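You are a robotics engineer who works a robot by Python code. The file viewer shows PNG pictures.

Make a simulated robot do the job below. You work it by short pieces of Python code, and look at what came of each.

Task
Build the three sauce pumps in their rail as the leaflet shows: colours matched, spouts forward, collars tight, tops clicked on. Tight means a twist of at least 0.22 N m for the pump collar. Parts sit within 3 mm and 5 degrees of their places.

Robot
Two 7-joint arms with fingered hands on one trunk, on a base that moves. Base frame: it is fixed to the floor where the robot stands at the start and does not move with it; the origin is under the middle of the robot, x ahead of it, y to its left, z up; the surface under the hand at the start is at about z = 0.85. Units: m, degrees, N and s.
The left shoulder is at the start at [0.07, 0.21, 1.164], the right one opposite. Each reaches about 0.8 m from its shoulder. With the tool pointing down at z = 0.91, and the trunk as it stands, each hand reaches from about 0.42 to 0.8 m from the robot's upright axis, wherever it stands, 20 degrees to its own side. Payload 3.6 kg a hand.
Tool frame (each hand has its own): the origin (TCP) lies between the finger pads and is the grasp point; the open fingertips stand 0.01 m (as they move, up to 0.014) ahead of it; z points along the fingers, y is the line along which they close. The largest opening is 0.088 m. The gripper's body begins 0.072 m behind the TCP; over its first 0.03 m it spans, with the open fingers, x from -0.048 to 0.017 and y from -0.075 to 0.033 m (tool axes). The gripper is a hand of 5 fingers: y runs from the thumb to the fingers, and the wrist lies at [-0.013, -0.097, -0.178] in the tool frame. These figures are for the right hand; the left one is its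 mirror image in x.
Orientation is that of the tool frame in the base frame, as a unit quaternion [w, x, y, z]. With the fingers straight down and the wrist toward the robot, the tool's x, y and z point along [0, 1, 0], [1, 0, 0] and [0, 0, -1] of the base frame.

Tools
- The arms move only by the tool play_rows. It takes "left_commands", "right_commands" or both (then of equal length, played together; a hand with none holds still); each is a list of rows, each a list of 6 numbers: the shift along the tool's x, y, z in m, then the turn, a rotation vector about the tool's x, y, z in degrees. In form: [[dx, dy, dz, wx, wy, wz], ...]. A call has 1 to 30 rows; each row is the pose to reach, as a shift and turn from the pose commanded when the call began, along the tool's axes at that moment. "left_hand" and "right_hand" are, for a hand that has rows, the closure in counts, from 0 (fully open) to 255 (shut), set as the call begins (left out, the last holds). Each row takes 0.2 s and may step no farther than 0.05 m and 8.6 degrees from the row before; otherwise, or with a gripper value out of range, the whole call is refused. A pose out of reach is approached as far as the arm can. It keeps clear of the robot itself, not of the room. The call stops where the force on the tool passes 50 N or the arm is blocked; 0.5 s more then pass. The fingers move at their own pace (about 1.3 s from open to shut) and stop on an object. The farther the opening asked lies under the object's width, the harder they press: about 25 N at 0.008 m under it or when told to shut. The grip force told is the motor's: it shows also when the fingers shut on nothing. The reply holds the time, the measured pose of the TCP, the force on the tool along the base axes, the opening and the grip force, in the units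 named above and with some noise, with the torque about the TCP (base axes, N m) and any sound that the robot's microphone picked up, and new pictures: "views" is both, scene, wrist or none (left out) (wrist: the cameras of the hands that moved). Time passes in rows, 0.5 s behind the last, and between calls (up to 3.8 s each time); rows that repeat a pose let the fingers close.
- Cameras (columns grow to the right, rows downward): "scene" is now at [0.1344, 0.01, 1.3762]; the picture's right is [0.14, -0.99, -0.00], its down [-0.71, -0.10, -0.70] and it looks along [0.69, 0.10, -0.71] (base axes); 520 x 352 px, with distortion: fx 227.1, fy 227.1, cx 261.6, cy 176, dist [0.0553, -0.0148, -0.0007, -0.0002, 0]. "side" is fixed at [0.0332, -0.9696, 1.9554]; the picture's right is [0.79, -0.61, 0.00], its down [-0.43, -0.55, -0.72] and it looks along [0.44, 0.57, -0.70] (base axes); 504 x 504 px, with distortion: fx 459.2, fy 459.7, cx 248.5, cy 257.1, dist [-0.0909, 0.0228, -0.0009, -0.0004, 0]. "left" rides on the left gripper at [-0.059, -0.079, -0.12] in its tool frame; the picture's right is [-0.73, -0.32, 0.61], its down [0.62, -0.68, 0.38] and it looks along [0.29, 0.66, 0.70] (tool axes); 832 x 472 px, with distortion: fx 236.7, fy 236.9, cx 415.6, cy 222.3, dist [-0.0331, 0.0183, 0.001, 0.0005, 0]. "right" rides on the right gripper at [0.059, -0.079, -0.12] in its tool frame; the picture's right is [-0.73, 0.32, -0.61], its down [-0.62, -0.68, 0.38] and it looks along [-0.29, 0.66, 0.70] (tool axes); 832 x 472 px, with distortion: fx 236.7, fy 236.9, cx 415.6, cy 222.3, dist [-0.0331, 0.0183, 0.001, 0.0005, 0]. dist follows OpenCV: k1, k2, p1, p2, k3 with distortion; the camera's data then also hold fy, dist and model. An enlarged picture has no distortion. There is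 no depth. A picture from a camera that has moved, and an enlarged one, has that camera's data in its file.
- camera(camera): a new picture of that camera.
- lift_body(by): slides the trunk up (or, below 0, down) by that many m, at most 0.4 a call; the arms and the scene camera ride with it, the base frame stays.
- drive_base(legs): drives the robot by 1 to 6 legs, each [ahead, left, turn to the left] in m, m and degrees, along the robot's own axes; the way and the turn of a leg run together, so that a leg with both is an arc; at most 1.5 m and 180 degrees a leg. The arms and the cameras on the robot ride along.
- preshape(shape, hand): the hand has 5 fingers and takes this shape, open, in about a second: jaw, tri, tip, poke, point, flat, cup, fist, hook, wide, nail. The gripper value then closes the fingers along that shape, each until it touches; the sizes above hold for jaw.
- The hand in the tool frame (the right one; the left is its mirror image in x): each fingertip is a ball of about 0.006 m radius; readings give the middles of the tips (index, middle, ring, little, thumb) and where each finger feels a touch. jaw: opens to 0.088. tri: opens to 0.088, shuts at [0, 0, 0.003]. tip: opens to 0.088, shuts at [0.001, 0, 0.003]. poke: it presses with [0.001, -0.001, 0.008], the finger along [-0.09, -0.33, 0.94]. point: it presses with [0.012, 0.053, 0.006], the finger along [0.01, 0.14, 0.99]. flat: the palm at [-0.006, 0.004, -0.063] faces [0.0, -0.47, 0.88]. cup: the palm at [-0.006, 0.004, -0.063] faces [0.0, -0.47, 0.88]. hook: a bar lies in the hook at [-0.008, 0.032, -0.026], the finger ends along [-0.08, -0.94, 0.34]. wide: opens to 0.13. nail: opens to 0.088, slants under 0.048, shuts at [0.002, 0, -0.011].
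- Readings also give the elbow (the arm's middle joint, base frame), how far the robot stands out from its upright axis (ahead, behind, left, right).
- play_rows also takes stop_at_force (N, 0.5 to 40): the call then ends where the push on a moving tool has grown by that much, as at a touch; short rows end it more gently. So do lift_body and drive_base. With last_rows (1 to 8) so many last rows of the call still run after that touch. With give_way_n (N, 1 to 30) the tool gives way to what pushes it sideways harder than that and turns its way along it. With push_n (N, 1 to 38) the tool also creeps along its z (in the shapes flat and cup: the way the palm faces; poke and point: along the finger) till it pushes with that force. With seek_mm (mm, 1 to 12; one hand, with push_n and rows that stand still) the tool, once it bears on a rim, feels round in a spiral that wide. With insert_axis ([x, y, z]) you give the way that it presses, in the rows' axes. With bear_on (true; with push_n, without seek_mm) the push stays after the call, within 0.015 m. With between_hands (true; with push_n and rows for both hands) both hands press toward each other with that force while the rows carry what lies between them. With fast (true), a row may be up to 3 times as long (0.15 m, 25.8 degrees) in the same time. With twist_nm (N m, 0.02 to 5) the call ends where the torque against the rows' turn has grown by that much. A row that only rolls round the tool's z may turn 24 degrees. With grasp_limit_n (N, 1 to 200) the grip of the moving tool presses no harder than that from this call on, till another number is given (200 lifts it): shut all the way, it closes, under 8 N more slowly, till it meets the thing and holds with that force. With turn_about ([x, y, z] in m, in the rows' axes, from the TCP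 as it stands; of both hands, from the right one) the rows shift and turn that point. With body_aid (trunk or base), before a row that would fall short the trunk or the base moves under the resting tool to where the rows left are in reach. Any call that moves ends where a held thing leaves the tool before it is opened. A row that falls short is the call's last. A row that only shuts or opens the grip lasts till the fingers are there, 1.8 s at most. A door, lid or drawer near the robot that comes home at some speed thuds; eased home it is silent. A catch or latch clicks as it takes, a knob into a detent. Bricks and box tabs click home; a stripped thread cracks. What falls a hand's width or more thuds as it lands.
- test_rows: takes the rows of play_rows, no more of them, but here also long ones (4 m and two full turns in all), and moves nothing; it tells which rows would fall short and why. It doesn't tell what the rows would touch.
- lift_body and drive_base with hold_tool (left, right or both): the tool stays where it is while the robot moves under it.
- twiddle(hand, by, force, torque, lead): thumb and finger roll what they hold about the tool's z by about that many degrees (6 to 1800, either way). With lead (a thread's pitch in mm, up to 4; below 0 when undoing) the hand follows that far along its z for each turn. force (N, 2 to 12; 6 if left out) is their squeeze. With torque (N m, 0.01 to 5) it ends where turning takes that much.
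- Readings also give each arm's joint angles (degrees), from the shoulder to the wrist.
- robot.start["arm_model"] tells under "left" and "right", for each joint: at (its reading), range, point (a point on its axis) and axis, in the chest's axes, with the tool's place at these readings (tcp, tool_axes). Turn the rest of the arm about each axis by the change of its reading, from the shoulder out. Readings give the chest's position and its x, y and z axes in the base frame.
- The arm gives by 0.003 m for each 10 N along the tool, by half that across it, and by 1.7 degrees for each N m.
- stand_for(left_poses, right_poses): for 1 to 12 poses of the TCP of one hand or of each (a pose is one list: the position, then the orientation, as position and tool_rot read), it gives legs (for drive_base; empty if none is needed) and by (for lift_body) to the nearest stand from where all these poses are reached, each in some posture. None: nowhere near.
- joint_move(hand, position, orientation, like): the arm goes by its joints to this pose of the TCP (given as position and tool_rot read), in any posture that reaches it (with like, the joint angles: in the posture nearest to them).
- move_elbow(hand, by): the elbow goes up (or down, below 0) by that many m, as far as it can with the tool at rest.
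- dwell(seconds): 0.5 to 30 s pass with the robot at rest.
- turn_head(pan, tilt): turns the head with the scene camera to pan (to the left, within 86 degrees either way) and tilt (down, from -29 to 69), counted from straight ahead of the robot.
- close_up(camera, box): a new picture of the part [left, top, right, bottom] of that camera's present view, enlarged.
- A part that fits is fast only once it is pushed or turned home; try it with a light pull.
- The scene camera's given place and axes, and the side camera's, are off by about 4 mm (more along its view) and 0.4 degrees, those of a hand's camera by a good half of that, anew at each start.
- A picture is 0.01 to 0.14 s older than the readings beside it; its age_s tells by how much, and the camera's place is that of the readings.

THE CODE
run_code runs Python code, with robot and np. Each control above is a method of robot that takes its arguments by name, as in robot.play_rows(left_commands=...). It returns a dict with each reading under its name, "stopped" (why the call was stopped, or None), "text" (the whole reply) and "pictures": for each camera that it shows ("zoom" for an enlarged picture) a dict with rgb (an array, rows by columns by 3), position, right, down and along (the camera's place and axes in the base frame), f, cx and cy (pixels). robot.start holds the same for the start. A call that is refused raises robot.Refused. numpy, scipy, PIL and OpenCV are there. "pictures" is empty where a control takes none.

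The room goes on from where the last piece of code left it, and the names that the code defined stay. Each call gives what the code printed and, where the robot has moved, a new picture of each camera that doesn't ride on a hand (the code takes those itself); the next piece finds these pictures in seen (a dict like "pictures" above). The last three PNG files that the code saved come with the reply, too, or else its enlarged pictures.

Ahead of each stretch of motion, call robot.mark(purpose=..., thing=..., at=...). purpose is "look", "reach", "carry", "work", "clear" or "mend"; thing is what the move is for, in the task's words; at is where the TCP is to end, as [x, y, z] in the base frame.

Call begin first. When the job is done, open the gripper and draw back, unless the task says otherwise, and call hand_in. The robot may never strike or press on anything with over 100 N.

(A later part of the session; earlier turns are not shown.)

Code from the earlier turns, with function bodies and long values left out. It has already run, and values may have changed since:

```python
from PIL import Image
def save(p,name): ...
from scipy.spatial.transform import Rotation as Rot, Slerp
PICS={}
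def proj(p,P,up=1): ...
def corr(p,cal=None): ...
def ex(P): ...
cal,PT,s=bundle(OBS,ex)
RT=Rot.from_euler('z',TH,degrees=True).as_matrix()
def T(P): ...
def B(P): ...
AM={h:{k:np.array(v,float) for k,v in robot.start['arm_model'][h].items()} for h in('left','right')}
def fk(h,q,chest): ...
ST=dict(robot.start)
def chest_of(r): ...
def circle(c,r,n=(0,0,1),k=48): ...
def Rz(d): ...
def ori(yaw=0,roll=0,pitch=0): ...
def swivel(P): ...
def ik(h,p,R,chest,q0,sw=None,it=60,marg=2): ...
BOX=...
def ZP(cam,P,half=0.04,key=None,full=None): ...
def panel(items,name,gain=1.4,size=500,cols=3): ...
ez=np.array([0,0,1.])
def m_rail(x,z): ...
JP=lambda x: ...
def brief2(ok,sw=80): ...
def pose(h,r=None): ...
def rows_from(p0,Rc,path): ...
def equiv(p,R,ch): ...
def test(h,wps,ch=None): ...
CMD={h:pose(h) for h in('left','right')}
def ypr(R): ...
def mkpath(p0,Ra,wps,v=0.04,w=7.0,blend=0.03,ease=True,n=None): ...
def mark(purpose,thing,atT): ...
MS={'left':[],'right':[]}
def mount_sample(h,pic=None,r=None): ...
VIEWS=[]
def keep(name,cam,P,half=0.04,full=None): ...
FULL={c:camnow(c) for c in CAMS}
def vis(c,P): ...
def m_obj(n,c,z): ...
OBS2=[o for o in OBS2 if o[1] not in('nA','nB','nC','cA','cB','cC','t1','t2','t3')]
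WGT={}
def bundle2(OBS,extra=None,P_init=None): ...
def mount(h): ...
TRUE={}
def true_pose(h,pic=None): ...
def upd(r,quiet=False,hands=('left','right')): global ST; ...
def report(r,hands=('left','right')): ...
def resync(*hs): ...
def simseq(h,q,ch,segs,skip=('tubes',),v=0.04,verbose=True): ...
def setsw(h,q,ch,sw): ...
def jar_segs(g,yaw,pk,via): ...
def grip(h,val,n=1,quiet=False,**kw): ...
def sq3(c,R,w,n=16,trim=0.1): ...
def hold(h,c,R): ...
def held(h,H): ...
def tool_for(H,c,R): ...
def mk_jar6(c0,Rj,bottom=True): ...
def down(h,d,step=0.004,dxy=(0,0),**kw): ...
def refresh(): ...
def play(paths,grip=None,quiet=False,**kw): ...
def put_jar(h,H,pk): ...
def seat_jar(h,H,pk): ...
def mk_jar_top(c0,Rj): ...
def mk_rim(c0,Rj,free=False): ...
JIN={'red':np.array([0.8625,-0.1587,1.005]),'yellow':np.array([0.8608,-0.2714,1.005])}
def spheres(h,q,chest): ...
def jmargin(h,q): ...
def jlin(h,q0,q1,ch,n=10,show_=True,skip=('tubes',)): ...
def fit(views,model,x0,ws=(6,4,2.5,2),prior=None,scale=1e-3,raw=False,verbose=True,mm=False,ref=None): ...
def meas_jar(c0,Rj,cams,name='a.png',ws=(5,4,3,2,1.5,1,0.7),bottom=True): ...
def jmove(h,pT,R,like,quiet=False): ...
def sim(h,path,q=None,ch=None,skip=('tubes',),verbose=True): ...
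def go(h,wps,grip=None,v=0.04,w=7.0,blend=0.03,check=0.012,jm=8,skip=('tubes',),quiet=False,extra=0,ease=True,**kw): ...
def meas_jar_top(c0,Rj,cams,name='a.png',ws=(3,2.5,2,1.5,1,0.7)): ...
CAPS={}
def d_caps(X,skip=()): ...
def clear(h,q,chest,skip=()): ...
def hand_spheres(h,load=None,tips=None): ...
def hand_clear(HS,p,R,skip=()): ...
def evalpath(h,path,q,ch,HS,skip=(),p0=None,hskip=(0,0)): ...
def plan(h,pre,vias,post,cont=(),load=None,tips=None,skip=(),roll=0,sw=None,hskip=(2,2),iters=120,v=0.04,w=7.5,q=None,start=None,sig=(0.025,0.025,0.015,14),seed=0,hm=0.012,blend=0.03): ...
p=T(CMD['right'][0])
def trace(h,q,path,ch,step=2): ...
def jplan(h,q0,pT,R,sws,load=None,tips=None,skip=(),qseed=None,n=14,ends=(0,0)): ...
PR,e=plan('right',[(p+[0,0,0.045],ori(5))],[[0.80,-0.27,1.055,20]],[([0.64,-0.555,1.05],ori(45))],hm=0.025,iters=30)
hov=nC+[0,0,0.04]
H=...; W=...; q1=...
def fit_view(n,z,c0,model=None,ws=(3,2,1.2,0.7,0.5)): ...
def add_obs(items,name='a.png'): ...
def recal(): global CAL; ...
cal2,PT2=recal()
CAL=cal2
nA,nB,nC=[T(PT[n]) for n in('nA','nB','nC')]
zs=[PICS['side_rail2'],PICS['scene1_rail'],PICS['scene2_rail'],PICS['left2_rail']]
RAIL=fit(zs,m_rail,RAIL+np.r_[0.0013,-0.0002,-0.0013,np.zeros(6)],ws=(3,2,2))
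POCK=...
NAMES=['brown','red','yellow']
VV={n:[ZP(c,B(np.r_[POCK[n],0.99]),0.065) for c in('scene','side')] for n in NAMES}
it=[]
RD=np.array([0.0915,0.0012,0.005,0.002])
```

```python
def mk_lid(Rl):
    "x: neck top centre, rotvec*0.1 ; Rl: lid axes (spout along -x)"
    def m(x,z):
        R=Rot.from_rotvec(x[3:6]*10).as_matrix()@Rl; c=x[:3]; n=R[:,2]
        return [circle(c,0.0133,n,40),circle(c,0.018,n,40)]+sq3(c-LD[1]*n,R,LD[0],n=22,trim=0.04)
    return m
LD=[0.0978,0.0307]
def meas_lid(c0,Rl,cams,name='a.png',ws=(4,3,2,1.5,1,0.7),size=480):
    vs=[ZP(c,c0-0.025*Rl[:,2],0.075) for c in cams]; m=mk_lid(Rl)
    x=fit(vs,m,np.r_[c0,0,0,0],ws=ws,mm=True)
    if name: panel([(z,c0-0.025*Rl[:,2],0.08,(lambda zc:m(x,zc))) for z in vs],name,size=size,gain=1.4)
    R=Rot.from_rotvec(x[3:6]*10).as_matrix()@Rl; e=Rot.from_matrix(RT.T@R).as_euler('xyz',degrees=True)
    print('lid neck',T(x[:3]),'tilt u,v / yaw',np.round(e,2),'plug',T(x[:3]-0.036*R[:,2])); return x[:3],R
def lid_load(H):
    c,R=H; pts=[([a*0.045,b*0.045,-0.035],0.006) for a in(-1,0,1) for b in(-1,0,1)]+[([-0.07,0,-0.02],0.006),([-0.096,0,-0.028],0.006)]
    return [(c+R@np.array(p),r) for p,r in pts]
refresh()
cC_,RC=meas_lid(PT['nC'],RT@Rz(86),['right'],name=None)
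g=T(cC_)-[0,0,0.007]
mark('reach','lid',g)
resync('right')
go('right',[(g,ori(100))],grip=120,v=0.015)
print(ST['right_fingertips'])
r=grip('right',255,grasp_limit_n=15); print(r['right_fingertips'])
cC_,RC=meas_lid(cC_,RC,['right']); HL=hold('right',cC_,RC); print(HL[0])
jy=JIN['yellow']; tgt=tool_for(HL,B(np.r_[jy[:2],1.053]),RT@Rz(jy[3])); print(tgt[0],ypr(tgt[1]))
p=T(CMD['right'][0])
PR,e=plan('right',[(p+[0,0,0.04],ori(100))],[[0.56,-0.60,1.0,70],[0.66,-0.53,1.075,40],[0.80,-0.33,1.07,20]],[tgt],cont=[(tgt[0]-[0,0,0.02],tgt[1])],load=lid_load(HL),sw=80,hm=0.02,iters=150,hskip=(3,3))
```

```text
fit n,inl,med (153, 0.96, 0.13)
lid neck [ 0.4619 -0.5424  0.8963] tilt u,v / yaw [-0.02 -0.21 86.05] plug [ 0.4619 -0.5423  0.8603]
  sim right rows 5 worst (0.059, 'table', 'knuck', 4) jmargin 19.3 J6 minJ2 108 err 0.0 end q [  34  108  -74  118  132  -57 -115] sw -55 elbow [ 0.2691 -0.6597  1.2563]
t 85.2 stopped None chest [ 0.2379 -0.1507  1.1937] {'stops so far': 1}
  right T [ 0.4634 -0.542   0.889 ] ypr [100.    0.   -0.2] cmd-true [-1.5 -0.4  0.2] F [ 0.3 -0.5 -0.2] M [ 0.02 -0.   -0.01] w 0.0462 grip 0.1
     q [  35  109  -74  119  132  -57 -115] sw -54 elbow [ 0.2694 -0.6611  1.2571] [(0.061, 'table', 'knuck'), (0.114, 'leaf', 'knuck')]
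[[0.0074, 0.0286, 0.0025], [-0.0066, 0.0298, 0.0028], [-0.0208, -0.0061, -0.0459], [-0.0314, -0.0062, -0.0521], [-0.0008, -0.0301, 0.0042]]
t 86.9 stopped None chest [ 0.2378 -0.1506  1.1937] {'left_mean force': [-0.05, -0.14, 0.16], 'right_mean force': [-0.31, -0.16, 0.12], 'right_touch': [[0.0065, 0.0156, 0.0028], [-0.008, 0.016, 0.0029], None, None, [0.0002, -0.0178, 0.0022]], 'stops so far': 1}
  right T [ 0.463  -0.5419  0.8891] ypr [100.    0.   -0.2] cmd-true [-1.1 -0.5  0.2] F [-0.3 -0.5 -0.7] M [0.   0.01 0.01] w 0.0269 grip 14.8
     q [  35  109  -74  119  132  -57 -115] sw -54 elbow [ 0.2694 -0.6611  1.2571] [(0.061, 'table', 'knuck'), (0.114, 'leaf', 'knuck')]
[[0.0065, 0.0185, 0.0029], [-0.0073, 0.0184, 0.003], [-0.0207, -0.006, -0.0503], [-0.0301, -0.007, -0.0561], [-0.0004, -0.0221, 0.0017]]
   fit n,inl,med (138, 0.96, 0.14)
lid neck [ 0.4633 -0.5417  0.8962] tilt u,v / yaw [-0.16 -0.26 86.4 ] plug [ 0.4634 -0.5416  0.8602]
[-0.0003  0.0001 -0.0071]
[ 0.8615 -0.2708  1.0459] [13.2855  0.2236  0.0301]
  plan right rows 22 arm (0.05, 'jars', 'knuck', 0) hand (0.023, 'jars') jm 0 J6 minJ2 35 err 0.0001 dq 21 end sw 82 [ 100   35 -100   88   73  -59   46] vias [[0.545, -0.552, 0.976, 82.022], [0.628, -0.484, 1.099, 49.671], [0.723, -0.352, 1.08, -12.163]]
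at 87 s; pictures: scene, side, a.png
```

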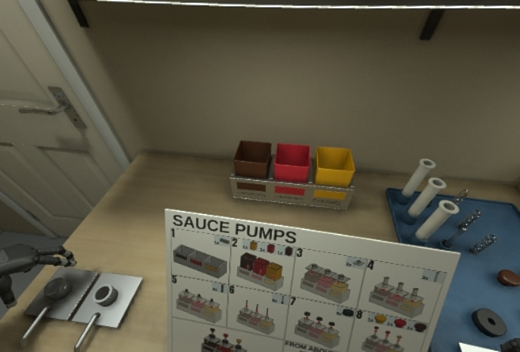

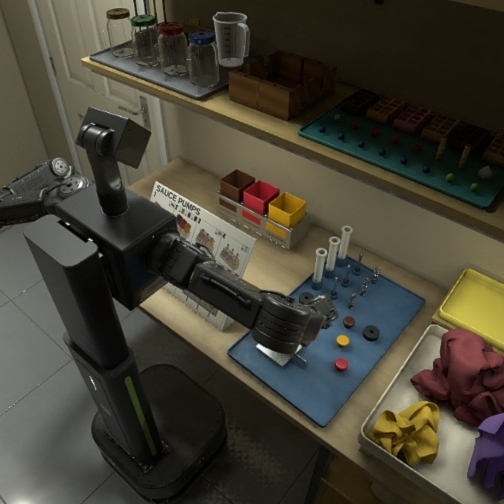

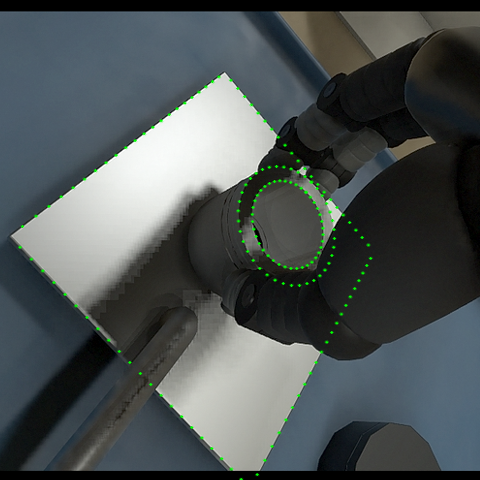

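```python
LL=lid_load(HL); ch=chest_of(ST)
up=mkpath(*CMD['right'],[(p+[0,0,0.05],ori(100))],v=0.025); qu,_=sim('right',up)
jplan('right',qu,tgt[0]+[-0.02,-0.02,0.02],tgt[1],(75,85),load=LL,qseed=[100,35,-100,88,73,-59,46]);
for via,yw in(([0.64,-0.555,1.075],40),([0.66,-0.50,1.08],30)):
    q1,W,H=jplan('right',qu,np.array(via),ori(yw),(80,88),load=LL,qseed=[95,95,-92,110,113,-62,-35])
    PR,e=plan('right',[],[[0.78,-0.36,1.075,25]],[(tgt[0]+[-0.005,-0.01,0.012],tgt[1]),tgt],cont=[(tgt[0]-[0,0,0.02],tgt[1])],load=LL,hm=0.02,iters=30,hskip=(0,3),q=q1,start=(B(via),ori(yw)))
```

```text
sim right rows 4 worst (0.069, 'table', 'knuck', 0) jmargin 18.0 J6 minJ2 109 err 0.0 end q [  37  114  -69  122  135  -63 -112] sw -58 elbow [ 0.2488 -0.6504  1.2806]
  jplan sw 75 [ 109   39 -109   94   78  -55   48] arm (0.003, 'parts', 'cuff') hand (-0.006, 'jars') jm 26 z 0.902 1.066 mid [ 0.6424 -0.4467  0.9111]
  jplan sw 85 [100  41 -96  94  73 -63  45] arm (-0.0, 'parts', 'palm') hand (-0.006, 'jars') jm 18 z 0.906 1.066 mid [ 0.6414 -0.4613  0.9145]
  jplan sw 80 [ 34 106 -34 112 123 -55 -35] arm (0.081, 'led', 'wrist') hand (0.045, 'table') jm 26 z 0.939 1.075 mid [ 0.5554 -0.5592  0.991 ]
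  jplan sw 88 [ 52 101 -47 112 117 -60 -31] arm (0.081, 'led', 'wrist') hand (0.045, 'table') jm 21 z 0.939 1.075 mid [ 0.5556 -0.5564  0.9888]
  plan right rows 11 arm (0.05, 'jars', 'knuck', 0) hand (0.023, 'jars') jm 1 J6 minJ2 32 err 0.0 dq 17 end sw 114 [ 74  32 -61  88  54 -79  35] vias [[0.772, -0.413, 1.07, 16.561]]
  jplan sw 80 [ 17 105 -14 120 108 -49  -6] arm (0.072, 'led', 'wrist') hand (0.029, 't1') jm 24 z 0.939 1.08 mid [ 0.5629 -0.5407  0.9907]
  jplan sw 88 [ 28  98 -20 120 103 -56  -4] arm (0.072, 'led', 'wrist') hand (0.029, 't1') jm 24 z 0.939 1.08 mid [ 0.5636 -0.5345  0.9882]
  plan right rows 17 arm (0.019, 'shelf', 'link4', 7) hand (0.021, 'jars') jm 0 J1 minJ2 105 err 0.0117 dq 21 end sw 64 [-66 146  59  91  82 -44  51] vias [[0.717, -0.265, 1.068, -31.436]]
at 87 s; pictures: none, as the robot has not moved
```

```python
for via,yw in(([0.64,-0.555,1.07],40),([0.68,-0.53,1.09],35),([0.70,-0.53,1.10],30)):
    for sw in(94,98):
        q1,W,H=jplan('right',qu,np.array(via),ori(yw),(sw,),load=LL,qseed=[95,85,-92,110,100,-62,-15])
        PR,e=plan('right',[],[[0.78,-0.38,1.08,28]],[(tgt[0]+[-0.005,-0.01,0.012],tgt[1]),tgt],cont=[(tgt[0]-[0,0,0.02],tgt[1])],load=LL,hm=0.02,iters=12,hskip=(0,3),q=q1,start=(B(via),ori(yw)))
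```

```text
jplan sw 94 [ 80  98 -71 112 112 -65 -29] arm (0.085, 'led', 'wrist') hand (0.045, 'table') jm 16 z 0.939 1.07 mid [ 0.5523 -0.5549  0.9826]
  plan right rows 11 arm (0.05, 'jars', 'knuck', 0) hand (0.02, 't2') jm 11 J6 minJ2 35 err 0.0 dq 11 end sw 99 [ 86  35 -79  88  63 -70  41] vias [[0.785, -0.418, 1.067, 34.058]]
  jplan sw 98 [103  98 -92 112 109 -68 -28] arm (0.085, 'led', 'wrist') hand (0.045, 'table') jm 13 z 0.939 1.07 mid [ 0.5498 -0.5533  0.9789]
  plan right rows 11 arm (0.05, 'jars', 'knuck', 0) hand (0.022, 't1') jm 15 J6 minJ2 36 err 0.0 dq 14 end sw 85 [ 97  36 -95  88  71 -61  45] vias [[0.767, -0.401, 1.074, 11.33]]
  jplan sw 94 [ 158   89 -145  110  105  -66  -16] arm (0.053, 'led', 'wrist') hand (0.015, 't1') jm 2 z 0.939 1.09 mid [ 0.5701 -0.5225  0.9628]
  plan right rows 14 arm (0.002, 'led', 'link4', 9) hand (0.02, 'jars') jm 0 J3 minJ2 27 err 0.0 dq 18 end sw 55 [ 119   28 -129   88   89  -40   50] vias [[0.781, -0.325, 1.063, -19.176]]
  jplan sw 98 [100  90 -87 110 104 -67 -16] arm (0.053, 'led', 'wrist') hand (0.025, 't1') jm 14 z 0.939 1.09 mid [ 0.5692 -0.5436  0.9783]
  plan right rows 10 arm (0.05, 'jars', 'knuck', 0) hand (0.02, 'jars') jm 16 J6 minJ2 36 err 0.0 dq 9 end sw 87 [ 96  36 -93  88  70 -62  45] vias [[0.796, -0.373, 1.062, 21.039]]
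  jplan sw 94 [ 147   85 -135  107  104  -64  -10] arm (0.04, 'led', 'wrist') hand (0.003, 't1') jm 12 z 0.938 1.1 mid [ 0.5802 -0.524   0.9627]
  plan right rows 11 arm (0.012, 'led', 'link4', 8) hand (0.033, 'jars') jm 10 J3 minJ2 29 err 0.0 dq 17 end sw 58 [ 117   29 -126   88   87  -42   50] vias [[0.721, -0.405, 1.101, -1.66]]
  jplan sw 98 [108  86 -94 107 101 -67  -9] arm (0.04, 'led', 'wrist') hand (0.016, 't1') jm 14 z 0.939 1.1 mid [ 0.5779 -0.5433  0.9752]
  plan right rows 10 arm (0.041, 'led', 'wrist', 0) hand (0.026, 'jars') jm 16 J6 minJ2 35 err 0.0 dq 8 end sw 81 [ 101   35 -100   88   73  -58   46] vias [[0.764, -0.42, 1.08, 28.555]]
at 87 s; pictures: none, as the robot has not moved
```

```python
mark('carry','lid',tgt[0]-[0,0,0.016])
play({'right':up},quiet=True)
via=np.array([0.68,-0.53,1.09]); like=[100,90,-87,110,104,-67,-16]
W,pts=jlin('right',np.array(ST['right_joint angles'],float),np.array(like,float),ch,14,False); H=min(hand_clear(hand_spheres('right',LL),a,b) for a,b in pts); print(W,H)
assert W[0]>0.02 and H[0]>0.015
r=jmove('right',via,ori(35),like)
c,Rl=meas_lid(*held('right',HL),['right','scene'],name='b.png'); HL=hold('right',c,Rl); print(HL[0])
tgt=tool_for(HL,B(np.r_[jy[:2],1.053]),RT@Rz(jy[3])); print(tgt[0],ypr(tgt[1]))
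PR,e=plan('right',[],[[0.79,-0.38,1.075,24]],[(tgt[0]+[-0.005,-0.01,0.012],tgt[1]),tgt],cont=[(tgt[0]-[0,0,0.02],tgt[1])],load=lid_load(HL),hm=0.02,iters=15,hskip=(0,3))
if e['ok']:
    play({'right':PR+[PR[-1]]})
    c,Rl=meas_lid(*held('right',HL),['right','scene']); HL=hold('right',c,Rl); print(HL[0],jy)
```

```text
(0.056, 'led', 'wrist') (0.026725648698035502, 't1')
t 90.3 stopped None chest [ 0.2382 -0.15    1.1917] {'right_touch': [[0.0062, 0.0158, 0.0029], [-0.0074, 0.0156, 0.0031], None, None, [-0.0015, -0.0182, 0.0024]], 'stops so far': 1}
  right T [ 0.6794 -0.5295  1.0897] ypr [35.   0.1  0.3] cmd-true [ 0.6 -0.5  0.3] F [-0.   0.4 -1.4] M [-0.04 -0.05  0.  ] w 0.0269 grip 15.2
     q [ 84  90 -70 111 104 -68 -15] sw -99 elbow [ 0.3343 -0.6695  1.2008] [(0.053, 'led', 'wrist'), (0.06, 'shelf', 'wrist')]
   fit n,inl,med (234, 0.94, 0.26)
lid neck [ 0.6797 -0.5299  1.0967] tilt u,v / yaw [-0.58 -0.06 22.33] plug [ 0.6799 -0.5303  1.0607]
[-0.0005 -0.     -0.0071]
[ 0.8615 -0.2705  1.0459] [12.3751  0.7135  0.2367]
  plan right rows 10 arm (0.05, 'jars', 'knuck', 0) hand (0.021, 'jars') jm 12 J6 minJ2 35 err 0.0 dq 13 end sw 97 [ 88  35 -81  88  65 -69  43] vias [[0.795, -0.456, 1.068, 40.474]]
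t 93.4 stopped None chest [ 0.2408 -0.1503  1.1921] {'right_touch': [[0.0066, 0.0152, 0.0031], [-0.0061, 0.0158, 0.0027], None, None, [-0.001, -0.0177, 0.0013]], 'stops so far': 1}
  right T [ 0.8624 -0.2706  1.0464] ypr [12.4  0.4  0.1] cmd-true [-0.9  0.2 -0.5] F [ 0.4  0.3 -1.7] M [-0.01 -0.04  0.02] w 0.0268 grip 15.1
     q [ 87  36 -80  90  63 -70  44] sw -97 elbow [ 0.5722 -0.5162  1.1825] [(0.071, 'jars', 'knuck'), (0.077, 'leaf', 'upper')]
   fit n,inl,med (235, 0.73, 0.37)
lid neck [ 0.8634 -0.2716  1.0512] tilt u,v / yaw [-0.16 -0.05  1.22] plug [ 0.8635 -0.2717  1.0152]
[-0.0011  0.0008 -0.0048] [ 0.8617 -0.271   1.0044 -0.3173]
at 93 s; pictures: scene, side, b.png, a.png
```

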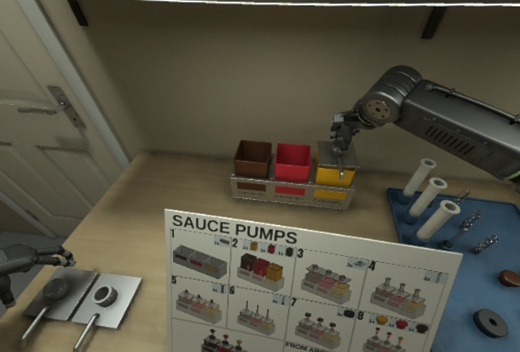

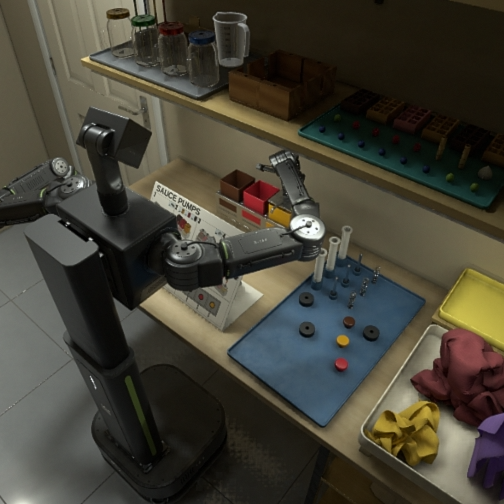

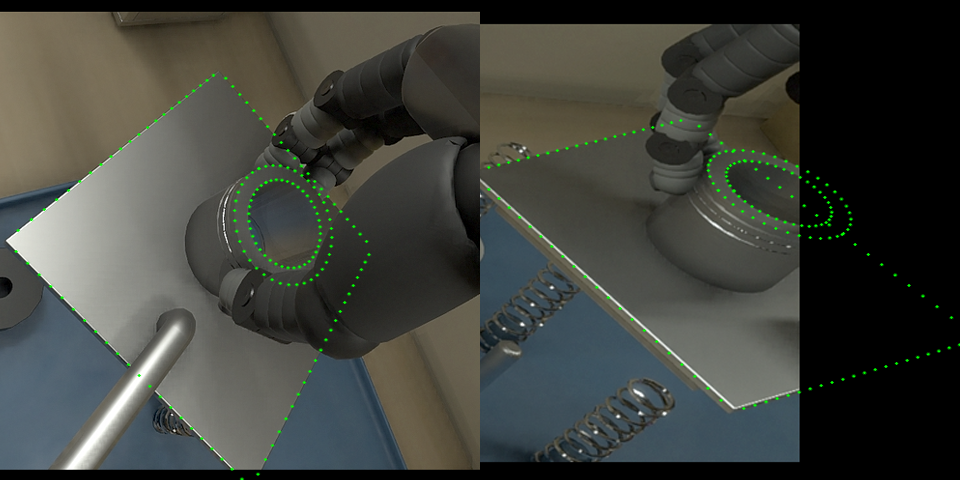

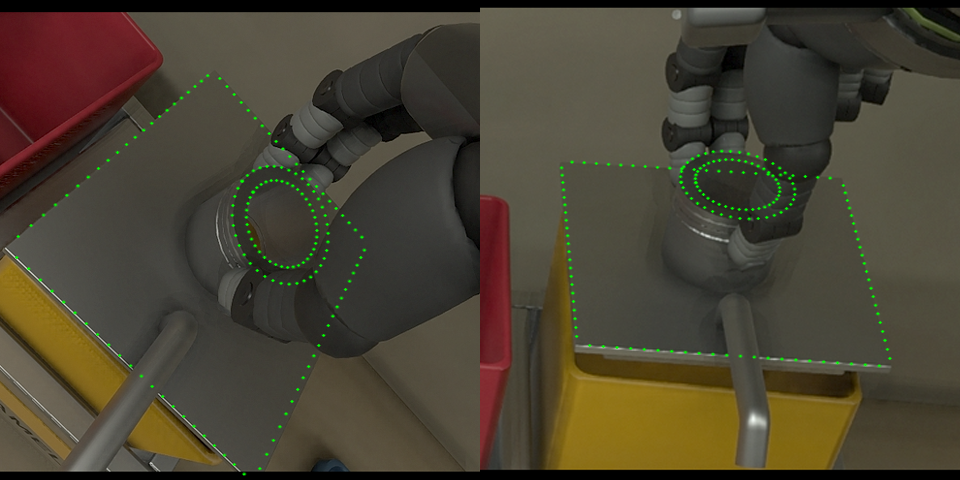

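```python
def meas_lid(c0,Rl,cams,name='a.png',ws=(3,2,1.5,1,0.7),size=560,sp=0.0004,yaws=(-1.5,0,1.5)):
    vs=[ZP(c,c0-0.025*Rl[:,2],0.075) for c in cams]; best=None
    for dy in yaws:
        m=mk_lid(Rl); x=fit(vs,m,np.r_[c0,0,0,np.radians(dy)/10],ws=ws,mm=True,prior=lambda x:np.r_[(x[:3]-c0)/sp*2,x[3:5]*10/np.radians(0.5)],verbose=False)
        sc=fit.q[0]*fit.q[1]
        if best is None or sc>best[0]: best=(sc,x,fit.q)
    x=best[1]
    if name: panel([(z,c0-0.025*Rl[:,2],0.08,(lambda zc:m(x,zc))) for z in vs],name,size=size,gain=1.6)
    R=Rot.from_rotvec(x[3:6]*10).as_matrix()@Rl; e=Rot.from_matrix(RT.T@R).as_euler('xyz',degrees=True)
    print('lid neck',T(x[:3]),'tilt u,v / yaw',np.round(e,2),'plug',T(x[:3]-0.036*R[:,2]),best[2]); return x[:3],R
HL=(np.array([-0.0005,0,-0.0071]),HL[1])
c,Rl=meas_lid(*held('right',HL),['right','scene'],size=800); HL=hold('right',c,Rl); print(HL[0],jy)
```

```text
lid neck [ 0.8634 -0.2717  1.0513] tilt u,v / yaw [-0.11 -0.08  1.24] plug [ 0.8634 -0.2717  1.0153] (240, 0.7, 0.41)
[-0.0012  0.0007 -0.0049] [ 0.8617 -0.271   1.0044 -0.3173]
at 93 s; pictures: a.png
```

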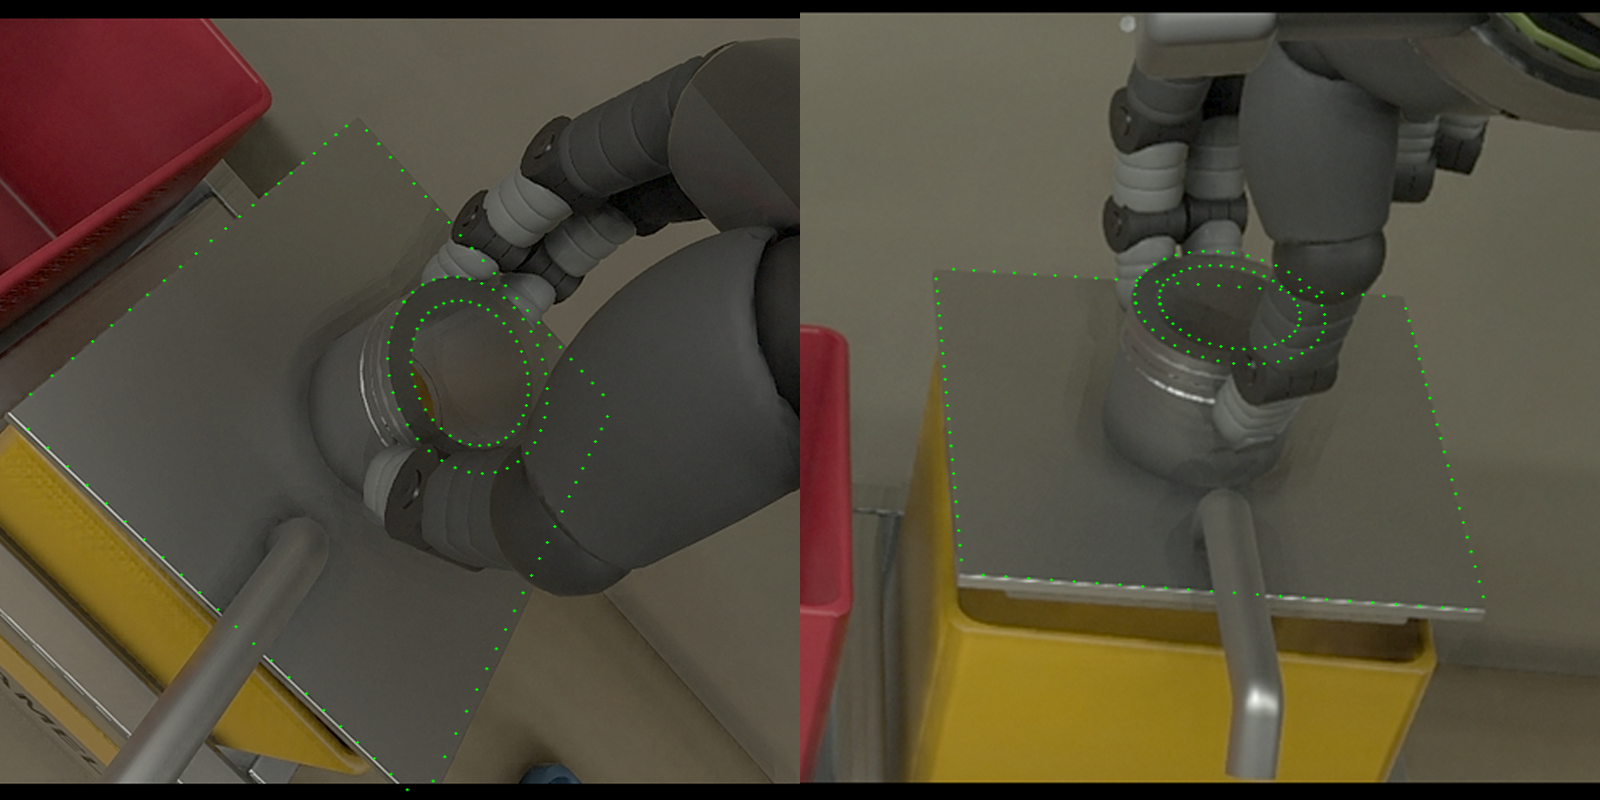

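```python
HL=(np.array([-0.0006,0.0002,-0.0068]),HL[1])
def seat_lid(h,H,j,z0=1.049,z1=1.031,F=4):
    path=[(B(p),R) for p,R in [tool_for(H,B(np.r_[j[:2],z]),RT@Rz(j[3])) for z in np.arange(z0,z1-1e-6,-0.003)]]
    off=CMD[h][0]-TRUE[h][0]; off[2]=0; CMD[h]=(TRUE[h][0]+0.5*off,TRUE[h][1])
    return play({h:path},stop_at_force=F)
r=seat_lid('right',HL,jy,z0=1.0505,z1=1.0325)
c,Rl=meas_lid(*held('right',HL),['right','scene'],size=700)
```

```text
t 95.4 stopped stopped in row 7 (right hand): the force on the tool changed by as much as was asked; the commanded pose now lies on the row's line, as far along as the tool got chest [ 0.2404 -0.1502  1.192 ] {'right_touch': [[0.0059, 0.0144, 0.0027], [-0.0064, 0.0155, 0.0035], None, None, [-0.0003, -0.0181, 0.0034]], 'stops so far': 1, 'stopped in row 7 (right hand)': "the force on the tool changed by as much as was asked; the commanded pose now lies on the row's line, as far along as the tool got"}
  right T [ 0.8617 -0.2721  1.0311] ypr [10.9  0.9  0.2] cmd-true [0. 0. 0.] F [-1.5 -0.9  0.1] M [-0.01  0.03  0.  ] w 0.0262 grip 15.0
     q [ 86  36 -80  90  62 -69  46] sw -97 elbow [ 0.5733 -0.5205  1.1785] [(0.057, 'jars', 'knuck'), (0.074, 'leaf', 'upper')]
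lid neck [ 0.862  -0.273   1.0379] tilt u,v / yaw [0.33 0.01 0.26] plug [ 0.862  -0.2728  1.0019] (211, 0.8, 0.53)
at 95 s; pictures: scene, side, a.png
```

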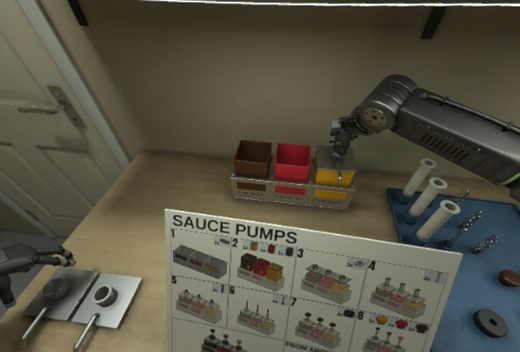

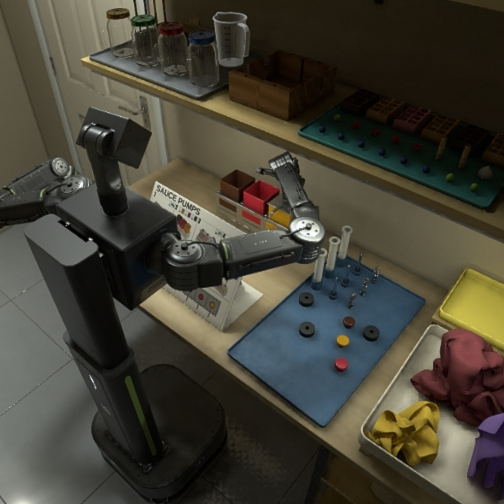

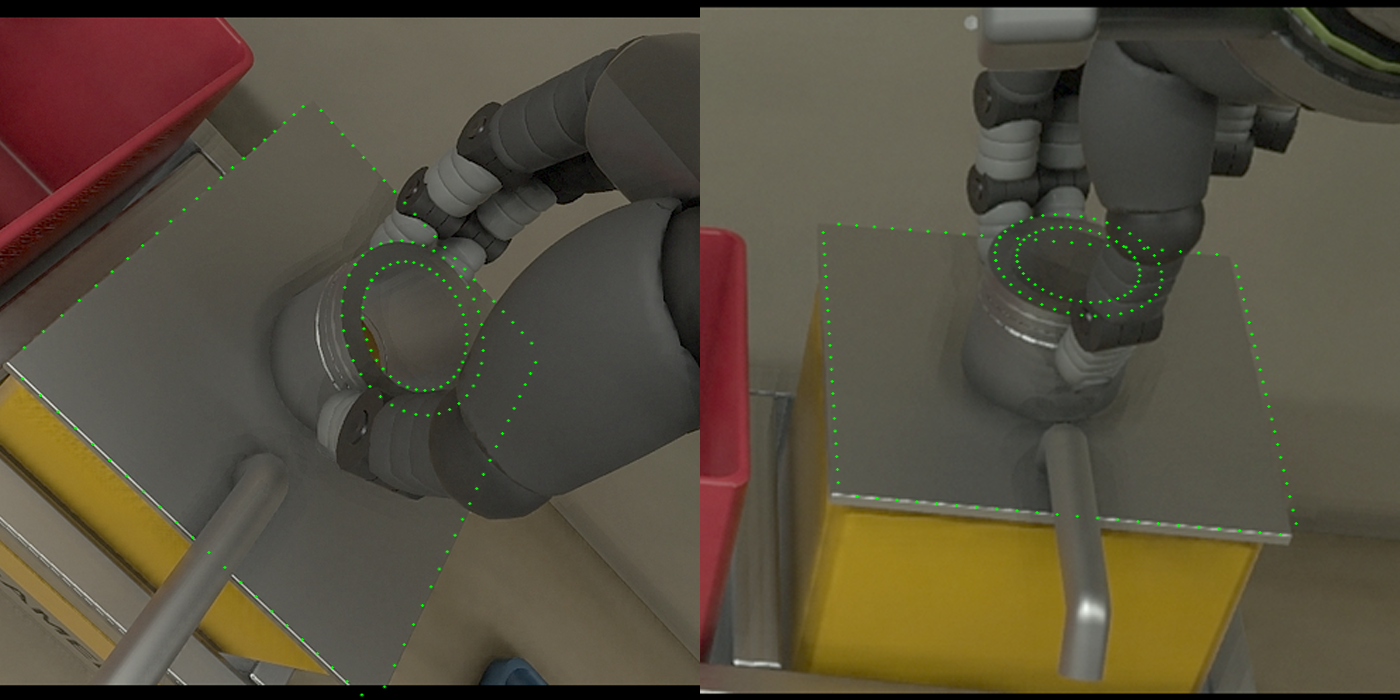

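```python
mark('clear','lid',T(CMD['right'][0])+[0,0,0.04])
grip('right',115,quiet=True)
BOX['jars']=([0.812,-0.321,0.85],[0.914,0.002,1.008])
def set_pump(n,top): CAPS['P'+n]=(*JIN[n][:2],1.0,top,0.018)
set_pump('yellow',1.025); CAPS['spy']=(0.785,-0.271,1.015,1.02,0.02)
TR=45
def tube_grasp(n,yaw):
    R=ori(yaw,TR); return T(PT[n])-[0,0,0.021]-0.003*T(R[:,2]),R
g,R=tube_grasp('t1',-15); pre=g-0.045*T(R[:,2])+[0,0,0.012]
p=T(CMD['right'][0])
for n in('brown',):
    pk=JIN[n][:2]
    cont=[(g,R),(g+[0,0,0.08],R),([0.76,-0.40,1.15],ori(0,TR)),([0.84,-0.25,1.178],ori(15,TR)),(np.r_[pk,1.178],ori(20,TR)),(np.r_[pk,1.055],ori(20,TR))]
    PR,e=plan('right',[(p+[0,0,0.04],CMD['right'][1])],[[0.80,-0.40,1.075,5,20]],[(pre+[0,0,0.02],R),(pre,R)],cont=cont,skip=('t1',),hskip=(3,0),iters=25,hm=0.015)
    trace('right',e['qe'],mkpath(*PR[-1],cont),chest_of(ST),3)
```

```text
plan right rows 11 arm (-0.004, 'leaf', 'upper', 20) hand (0.041, 't2') jm 8 J6 minJ2 13 err 0.0 dq 18 end sw 83 [ 71  96 -80 109 116 -28  26] vias [[0.744, -0.416, 1.06, -16.827]]
    0 [ 0.7209 -0.5144  1.0175] [-15.  45.   0.] [ 69  94 -82 110 113 -25  29] sw -81
    3 [ 0.7285 -0.4882  1.0684] [-14.  45.  -0.] [ 73  93 -76 113 104 -33  42] sw -88
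    6 [ 0.7582 -0.4066  1.1423] [-1. 45. -0.] [ 81  77 -68 107 106 -49  43] sw -100
    9 [ 0.8095 -0.3072  1.1673] [ 9. 45.  0.] [ 86  56 -68  94 105 -55  41] sw -105
    12 [ 0.8459 -0.1999  1.178 ] [16. 45. -0.] [ 90  37 -70  80 103 -56  40] sw -106
    15 [ 0.8595 -0.0846  1.178 ] [19. 45. -0.] [ 92  19 -73  68 100 -53  42] sw -104
    18 [ 0.8638 -0.0482  1.0979] [20. 45. -0.] [ 85  14 -76  65  96 -45  40] sw -103
    20 [ 0.8638 -0.0482  1.055 ] [20. 45. -0.] [ 81  14 -77  65  95 -42  38] sw -103
at 97 s; pictures: scene, side
```

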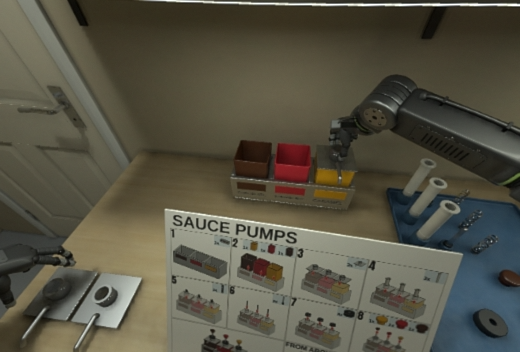

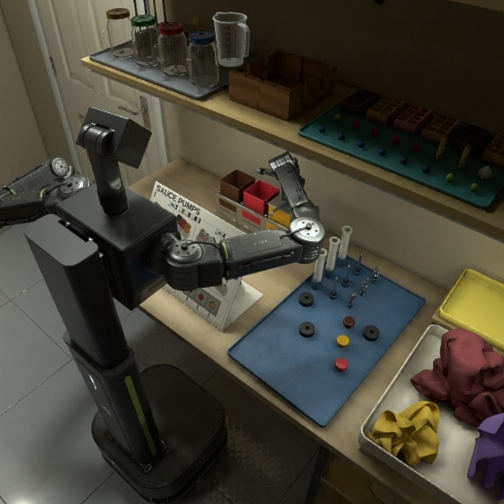

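```python
def posture(h,pT,R,cont,sws,seed,skip=(),verbose=True):
    ch=chest_of(ST); sg=1 if h=='left' else -1; out=[]; HS=hand_spheres(h)
    for sw in sws:
        q1,ep,er,s=ik(h,B(pT),R,ch,seed,sg*sw,it=150)
        if ep>0.001: continue
        e=evalpath(h,mkpath(B(pT),R,cont),q1,ch,HS,skip,(B(pT),R),(99,0)); jm=min(e['JM'],jmargin(h,q1))
        sc=min(e['W'][0],0.045)+0.003*min(jm[0],14)-5*e['err']-0.001*max(0,e['dq']-20); out.append((sc,sw,q1))
        if verbose: print('  sw',sw,np.round(q1).astype(int),e['W'],'jm',round(jm[0]),jm[1],'dq',round(e['dq']),'end sw',round(e['sw']),'err',round(e['err'],4))
    return max(out,key=lambda o:o[0])[2]
preH=pre+[0,0,0.015]
q1=posture('right',preH,R,cont,(70,74,78,80,82,84),[95,95,-100,109,116,-28,26],skip=('t1',))
up=mkpath(*CMD['right'],[(p+[0,-0.003,0.045],CMD['right'][1])],v=0.03); qu,_=sim('right',up)
def jcheck(h,q0,q1,load=None,skip=(),tips=None,ends=(0,0),n=16):
    W,pts=jlin(h,np.array(q0,float),np.array(q1,float),chest_of(ST),n,False,skip); HS=hand_spheres(h,load,tips)
    H=min(hand_clear(HS,a,b,skip) for a,b in pts[ends[0]:len(pts)-ends[1]]); print('  jcheck arm',W,'hand',(round(H[0],3),H[1]),'mid',T(pts[n//2][0])); return W[0],H[0]
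jcheck('right',qu,q1)
```

```text
sw 70 [ 15 104 -32 109 137 -21  12] (-0.013, 'led', 'link4', 12) jm 0 1 dq 21 end sw 63 err 0.1118
  sw 74 [ 24 101 -37 109 129 -23  19] (-0.046, 'leaf', 'upper', 19) jm 5 6 dq 19 end sw 133 err 0.0
  sw 78 [ 37  99 -47 109 123 -26  23] (-0.045, 'leaf', 'upper', 20) jm 10 6 dq 11 end sw 126 err 0.0
  sw 80 [ 45  98 -55 109 120 -28  25] (-0.038, 'leaf', 'upper', 20) jm 13 6 dq 9 end sw 121 err 0.0
  sw 82 [ 56  97 -65 109 117 -29  27] (-0.025, 'leaf', 'upper', 20) jm 18 6 dq 8 end sw 114 err 0.0
  sw 84 [ 70  96 -77 109 115 -31  28] (-0.008, 'leaf', 'upper', 20) jm 23 6 dq 8 end sw 105 err 0.0
  sim right rows 3 worst (0.035, 'parts', 'knuck', 0) jmargin 8.0 J6 minJ2 35 err 0.0 end q [ 90  35 -78  88  66 -73  43] sw -98 elbow [ 0.5718 -0.5158  1.1976]
  jcheck arm (0.028, 'parts', 'knuck') hand (0.012, 't2') mid [ 0.7987 -0.4027  1.0304]
at 97 s; pictures: none, as the robot has not moved
```

```python
def ik_fix(h,p,R,ch,q0,val,j=0,it=80):
    q=np.array(q0,float); d=val-q[j]; q[j]=val; q[2]-=d*(1 if j==0 and 60<q[1]<120 else 0); rg=AM[h]['range']; fr=[i for i in range(7) if i!=j]
    for _ in range(it):
        pc,Rc,P,A=fk(h,q,ch); e=np.r_[p-pc,0.2*Rot.from_matrix(R@Rc.T).as_rotvec()]; J=np.vstack([np.cross(A,pc-P).T,0.2*A.T])[:,fr]
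        dq=J.T@np.linalg.solve(J@J.T+2e-5*np.eye(6),e); m=np.abs(dq).max(); q[fr]+=np.degrees(dq)*min(1,0.3/max(m,1e-9)); q=np.clip(q,rg[:,0]+1,rg[:,1]-1)
        if m<1e-4: break
    pc,Rc,P,A=fk(h,q,ch); return q,np.linalg.norm(p-pc)+0.2*Rot.from_matrix(R@Rc.T).magnitude(),swivel(P)
def posture(h,pT,R,cont,j1s,seed,skip=(),verbose=True):
    ch=chest_of(ST); out=[]; HS=hand_spheres(h)
    for j1 in j1s:
        q1,ep,s=ik_fix(h,B(pT),R,ch,seed,j1)
        if ep>0.001: continue
        e=evalpath(h,mkpath(B(pT),R,cont),q1,ch,HS,skip,(B(pT),R),(99,0)); jm=min(e['JM'],jmargin(h,q1))
        sc=min(e['W'][0],0.05)+0.003*min(jm[0],14)-5*e['err']-0.001*max(0,e['dq']-20); out.append((sc,j1,q1))
        if verbose: print('  sw',round(s),np.round(q1).astype(int),e['W'],'jm',round(jm[0]),jm[1],'dq',round(e['dq']),'end sw',round(e['sw']),'err',round(e['err'],4))
    return max(out,key=lambda o:o[0])[2]
q1=posture('right',preH,R,cont,(85,95,102,110,118),[95,95,-100,109,116,-28,26],skip=('t1',))
up=mkpath(*CMD['right'],[(p+[-0.012,-0.012,0.06],ori(16,14))],v=0.03); qu,_=sim('right',up)
a,b=jcheck('right',qu,q1)
if a>0.02 and b>0.012 and sim.jm[0]>9:
    mark('reach','tube',g); play({'right':up},quiet=True); jmove('right',preH,R,q1)
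    save(FULL['right'],'a.png')
```

```text
sw -86 [ 85  96 -91 109 113 -32  30] (0.013, 'leaf', 'upper', 20) jm 29 6 dq 7 end sw 94 err 0.0
  sw -87 [  95   96 -100  109  111  -33   30] (0.026, 'leaf', 'upper', 20) jm 31 4 dq 7 end sw 87 err 0.0
  sw -88 [ 102   96 -106  109  110  -34   31] (0.029, 'bracket', 'wrist', 11) jm 31 4 dq 7 end sw 82 err 0.0
  sw -90 [ 110   97 -113  109  109  -35   32] (0.025, 'led', 'link4', 14) jm 28 3 dq 7 end sw 78 err 0.0
  sw -91 [ 118   97 -120  109  108  -36   32] (0.016, 'led', 'link4', 14) jm 21 3 dq 7 end sw 73 err 0.0
  sim right rows 4 worst (0.032, 'parts', 'knuck', 0) jmargin 12.8 J6 minJ2 37 err 0.0 end q [ 86  42 -72  88  79 -67  35] sw -103 elbow [ 0.5532 -0.5437  1.1864]
  jcheck arm (0.065, 'parts', 'knuck') hand (0.031, 't2') mid [ 0.8017 -0.4272  1.0718]
t 100.8 stopped None chest [ 0.239  -0.1509  1.1926] {'stops so far': 1}
  right T [ 0.718  -0.5259  1.0482] ypr [-14.9  45.   -0. ] cmd-true [-0.   0.4  0. ] F [0.3 0.3 0.3] M [ 0.01 -0.02  0.01] w 0.0493 grip 0.1
     q [  97   96 -102  110  110  -33   31] sw -88 elbow [ 0.3016 -0.6722  1.1844] [(0.073, 'parts', 'knuck'), (0.154, 'tub', 'link4')]
at 101 s; pictures: scene, side, a.png
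```

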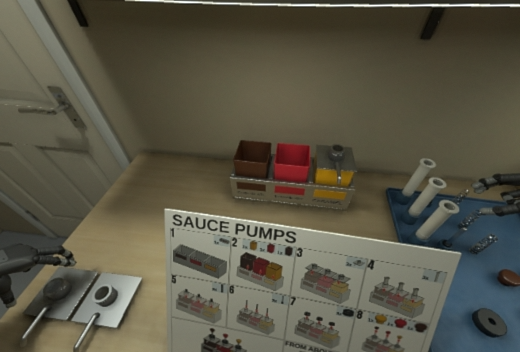

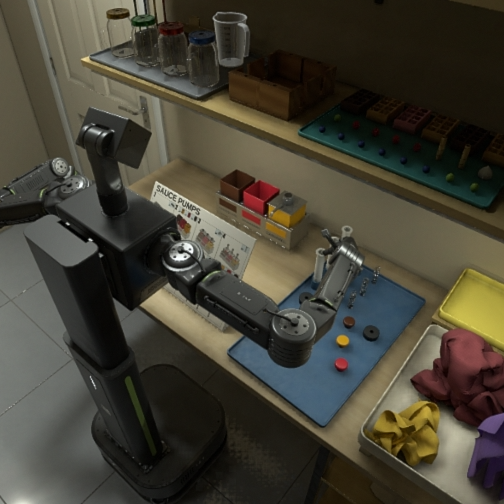

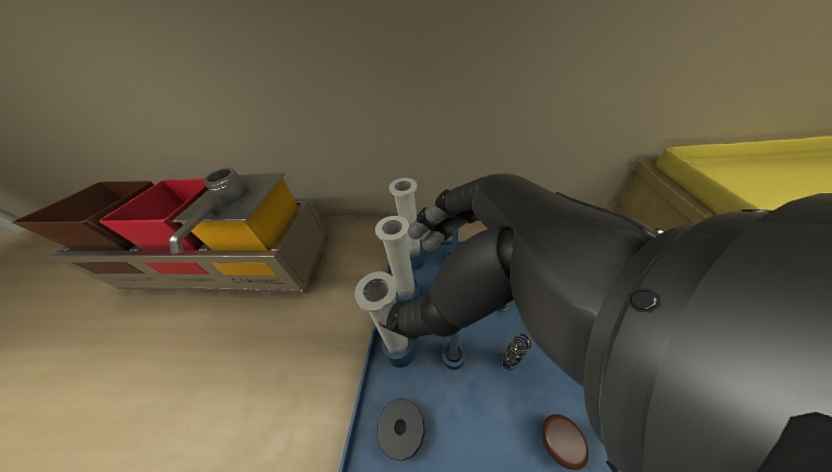

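```python
add_obs([('t1','right'),('t2','right'),('t3','right'),('cA','right')],name=None)
cal2,PT2=recal(); shift=T(np.mean([PT2[n]-PT[n] for n in('rBL','rFR','rBR')],0)); print('\nshift',shift)
CAL=cal2; PT.update(PT2); nA,nB,nC=[T(PT[n]) for n in('nA','nB','nC')]
for n in NAMES: JIN[n][:3]+=shift; POCK[n]=POCK[n]+shift[:2]
RAIL[:3]+=shift
refresh()
cA_,RA=meas_lid(PT['nA'],RT,['left','scene'],name=None,yaws=(0,))
g=T(cA_)-[0,0,0.007]; mark('reach','lid',g); resync('left')
go('left',[(g,ori(-30))],grip=120,v=0.015,quiet=True)
r=grip('left',255,grasp_limit_n=18)
cA_,RA=meas_lid(cA_,RA,['left'],yaws=(0,),sp=0.001); HL=hold('left',cA_,RA); print(HL[0])
j=JIN['red']; tgt=tool_for(HL,B(np.r_[j[:2],1.053]),RT@Rz(j[3])); p=T(CMD['left'][0])
PL,e=plan('left',[(p+[0,0,0.04],ori(-30))],[[0.64,0.29,1.0,-30],[0.82,0.10,1.06,-30]],[(tgt[0]+[0,0.03,0.012],tgt[1]),tgt],cont=[(tgt[0]-[0,0,0.02],tgt[1])],load=lid_load(HL),sw=80,hm=0.015,iters=80,hskip=(3,3),sig=(0.025,0.025,0.015,5))
```

```text
t1 right [-1.3 -0.4  0.1] (95, 0.96, 0.12)
t2 right [-1.3 -0.3  0.2] (93, 0.99, 0.09)
t3 right [-1.2 -0.1  0.1] (97, 0.99, 0.04)
cA right [-1.3 -0.5 -1.3] (85, 0.87, 0.45)
rms 0.9412534658618751
scene [ 2.17 -3.15  1.16] [ 0.116 -0.148  0.276] was [ 2.61 -3.71  0.53] [ 0.122 -0.168  0.293]
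side [0.19 0.4  3.21] [-0.141 -0.02  -0.045] was [0.73 0.07 2.57] [-0.135 -0.034 -0.029]
left [-0.23  0.57  4.37] [ 0.088 -0.257 -0.115] was [-0.84  0.08  3.89] [ 0.086 -0.228 -0.094]
right [-1.21 -1.95  0.09] [-0.103 -0.241  0.06 ] was [-0.72 -1.83 -0.26] [-0.075 -0.237  0.098]
[('left_v3', 'nB', [0.21, -0.01]), ('right_v6', 'nC', [0.03, -0.35]), ('right_v9', 'cA', [0.24, 0.0]), ('right_v11', 'cB', [0.08, -0.29]), ('right_v14', 'cC', [0.17, -0.25]), ('right_v23', 't1', [-0.05, 0.48]), ('scene_v25', 'nC', [0.02, 0.29]), ('right_v26', 'nC', [-0.0, 0.23]), ('scene_v28', 'cB', [0.11, 0.23]), ('right_v29', 'cB', [0.04, 0.31]), ('right_v33', 'cA', [-0.08, 0.53]), ('right_v38', 't1', [-0.22, 0.02]), ('right_v54', 't1', [0.18, -0.62]), ('right_v55', 't2', [0.22, -0.27]), ('right_v56', 't3', [0.33, -0.08]), ('right_v57', 'cA', [-0.15, -1.58])]
nA [0.496  0.3204 0.8918] [-0.   0.1 -1. ]; nB [0.4957 0.2128 0.8916] [-0.1  0.1 -0.9]; nC [ 0.4619 -0.5422  0.8956] [-0.1  0.2 -0.7]; cA [ 0.6533 -0.5024  0.8723] [-0.3  0.  -0.4]; cB [ 0.5579 -0.5696  0.8725] [-0.   0.2 -0.7]; t1 [ 0.7267 -0.4924  1.0076] [-0.1  0.3 -0.7]; t3 [ 0.8667 -0.4992  1.0075] [-0.1  0.3 -0.7]; rBL [0.9227 0.0097 0.9485] [-0.2  0.1 -0.8]; rFR [ 0.8049 -0.3287  0.9484] [-0.   0.2 -0.7]; 
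shift [-0.0001  0.0002 -0.0007]
lid neck [0.496  0.3208 0.8912] tilt u,v / yaw [ 0.41 -0.1  -0.17] plug [0.4961 0.3211 0.8552] (317, 0.89, 0.32)
t 104.8 stopped None chest [ 0.2391 -0.1506  1.1926] {'left_mean force': [-0.2, -0.05, 0.14], 'left_touch': [[-0.0071, 0.0143, 0.0034], [0.0067, 0.0156, 0.0033], None, None, [0.0, -0.017, 0.0017]], 'right_mean force': [-0.04, 0.04, 0.08], 'stops so far': 1}
  left T [0.4976 0.3213 0.8829] ypr [-29.7  -0.3  -0.1] cmd-true [-1.6 -0.5  1.4] F [-0.   0.4 -0.3] M [-0.03  0.01  0.02] w 0.0254 grip 17.2
     q [ 109  132 -122  117   99  -54  -50] sw 92 elbow [0.1411 0.305  1.1173] [(0.053, 'table', 'knuck'), (0.252, 'leaf', 'cam')]
lid neck [0.4975 0.321  0.8892] tilt u,v / yaw [ 0.07 -0.42 -1.  ] plug [0.4977 0.321  0.8532] (139, 0.88, 0.28)
[-0.0004  0.0001 -0.0064]
  plan left rows 19 arm (0.048, 'jars', 'knuck', 0) hand (0.018, 'jars') jm 14 J4 minJ2 18 err 0.0 dq 11 end sw 77 [ 101   18 -101   77   82  -53   36] vias [[0.63, 0.203, 1.016, -24.48], [0.722, 0.076, 1.07, -15.118]]
at 105 s; pictures: scene, side, a.png
```

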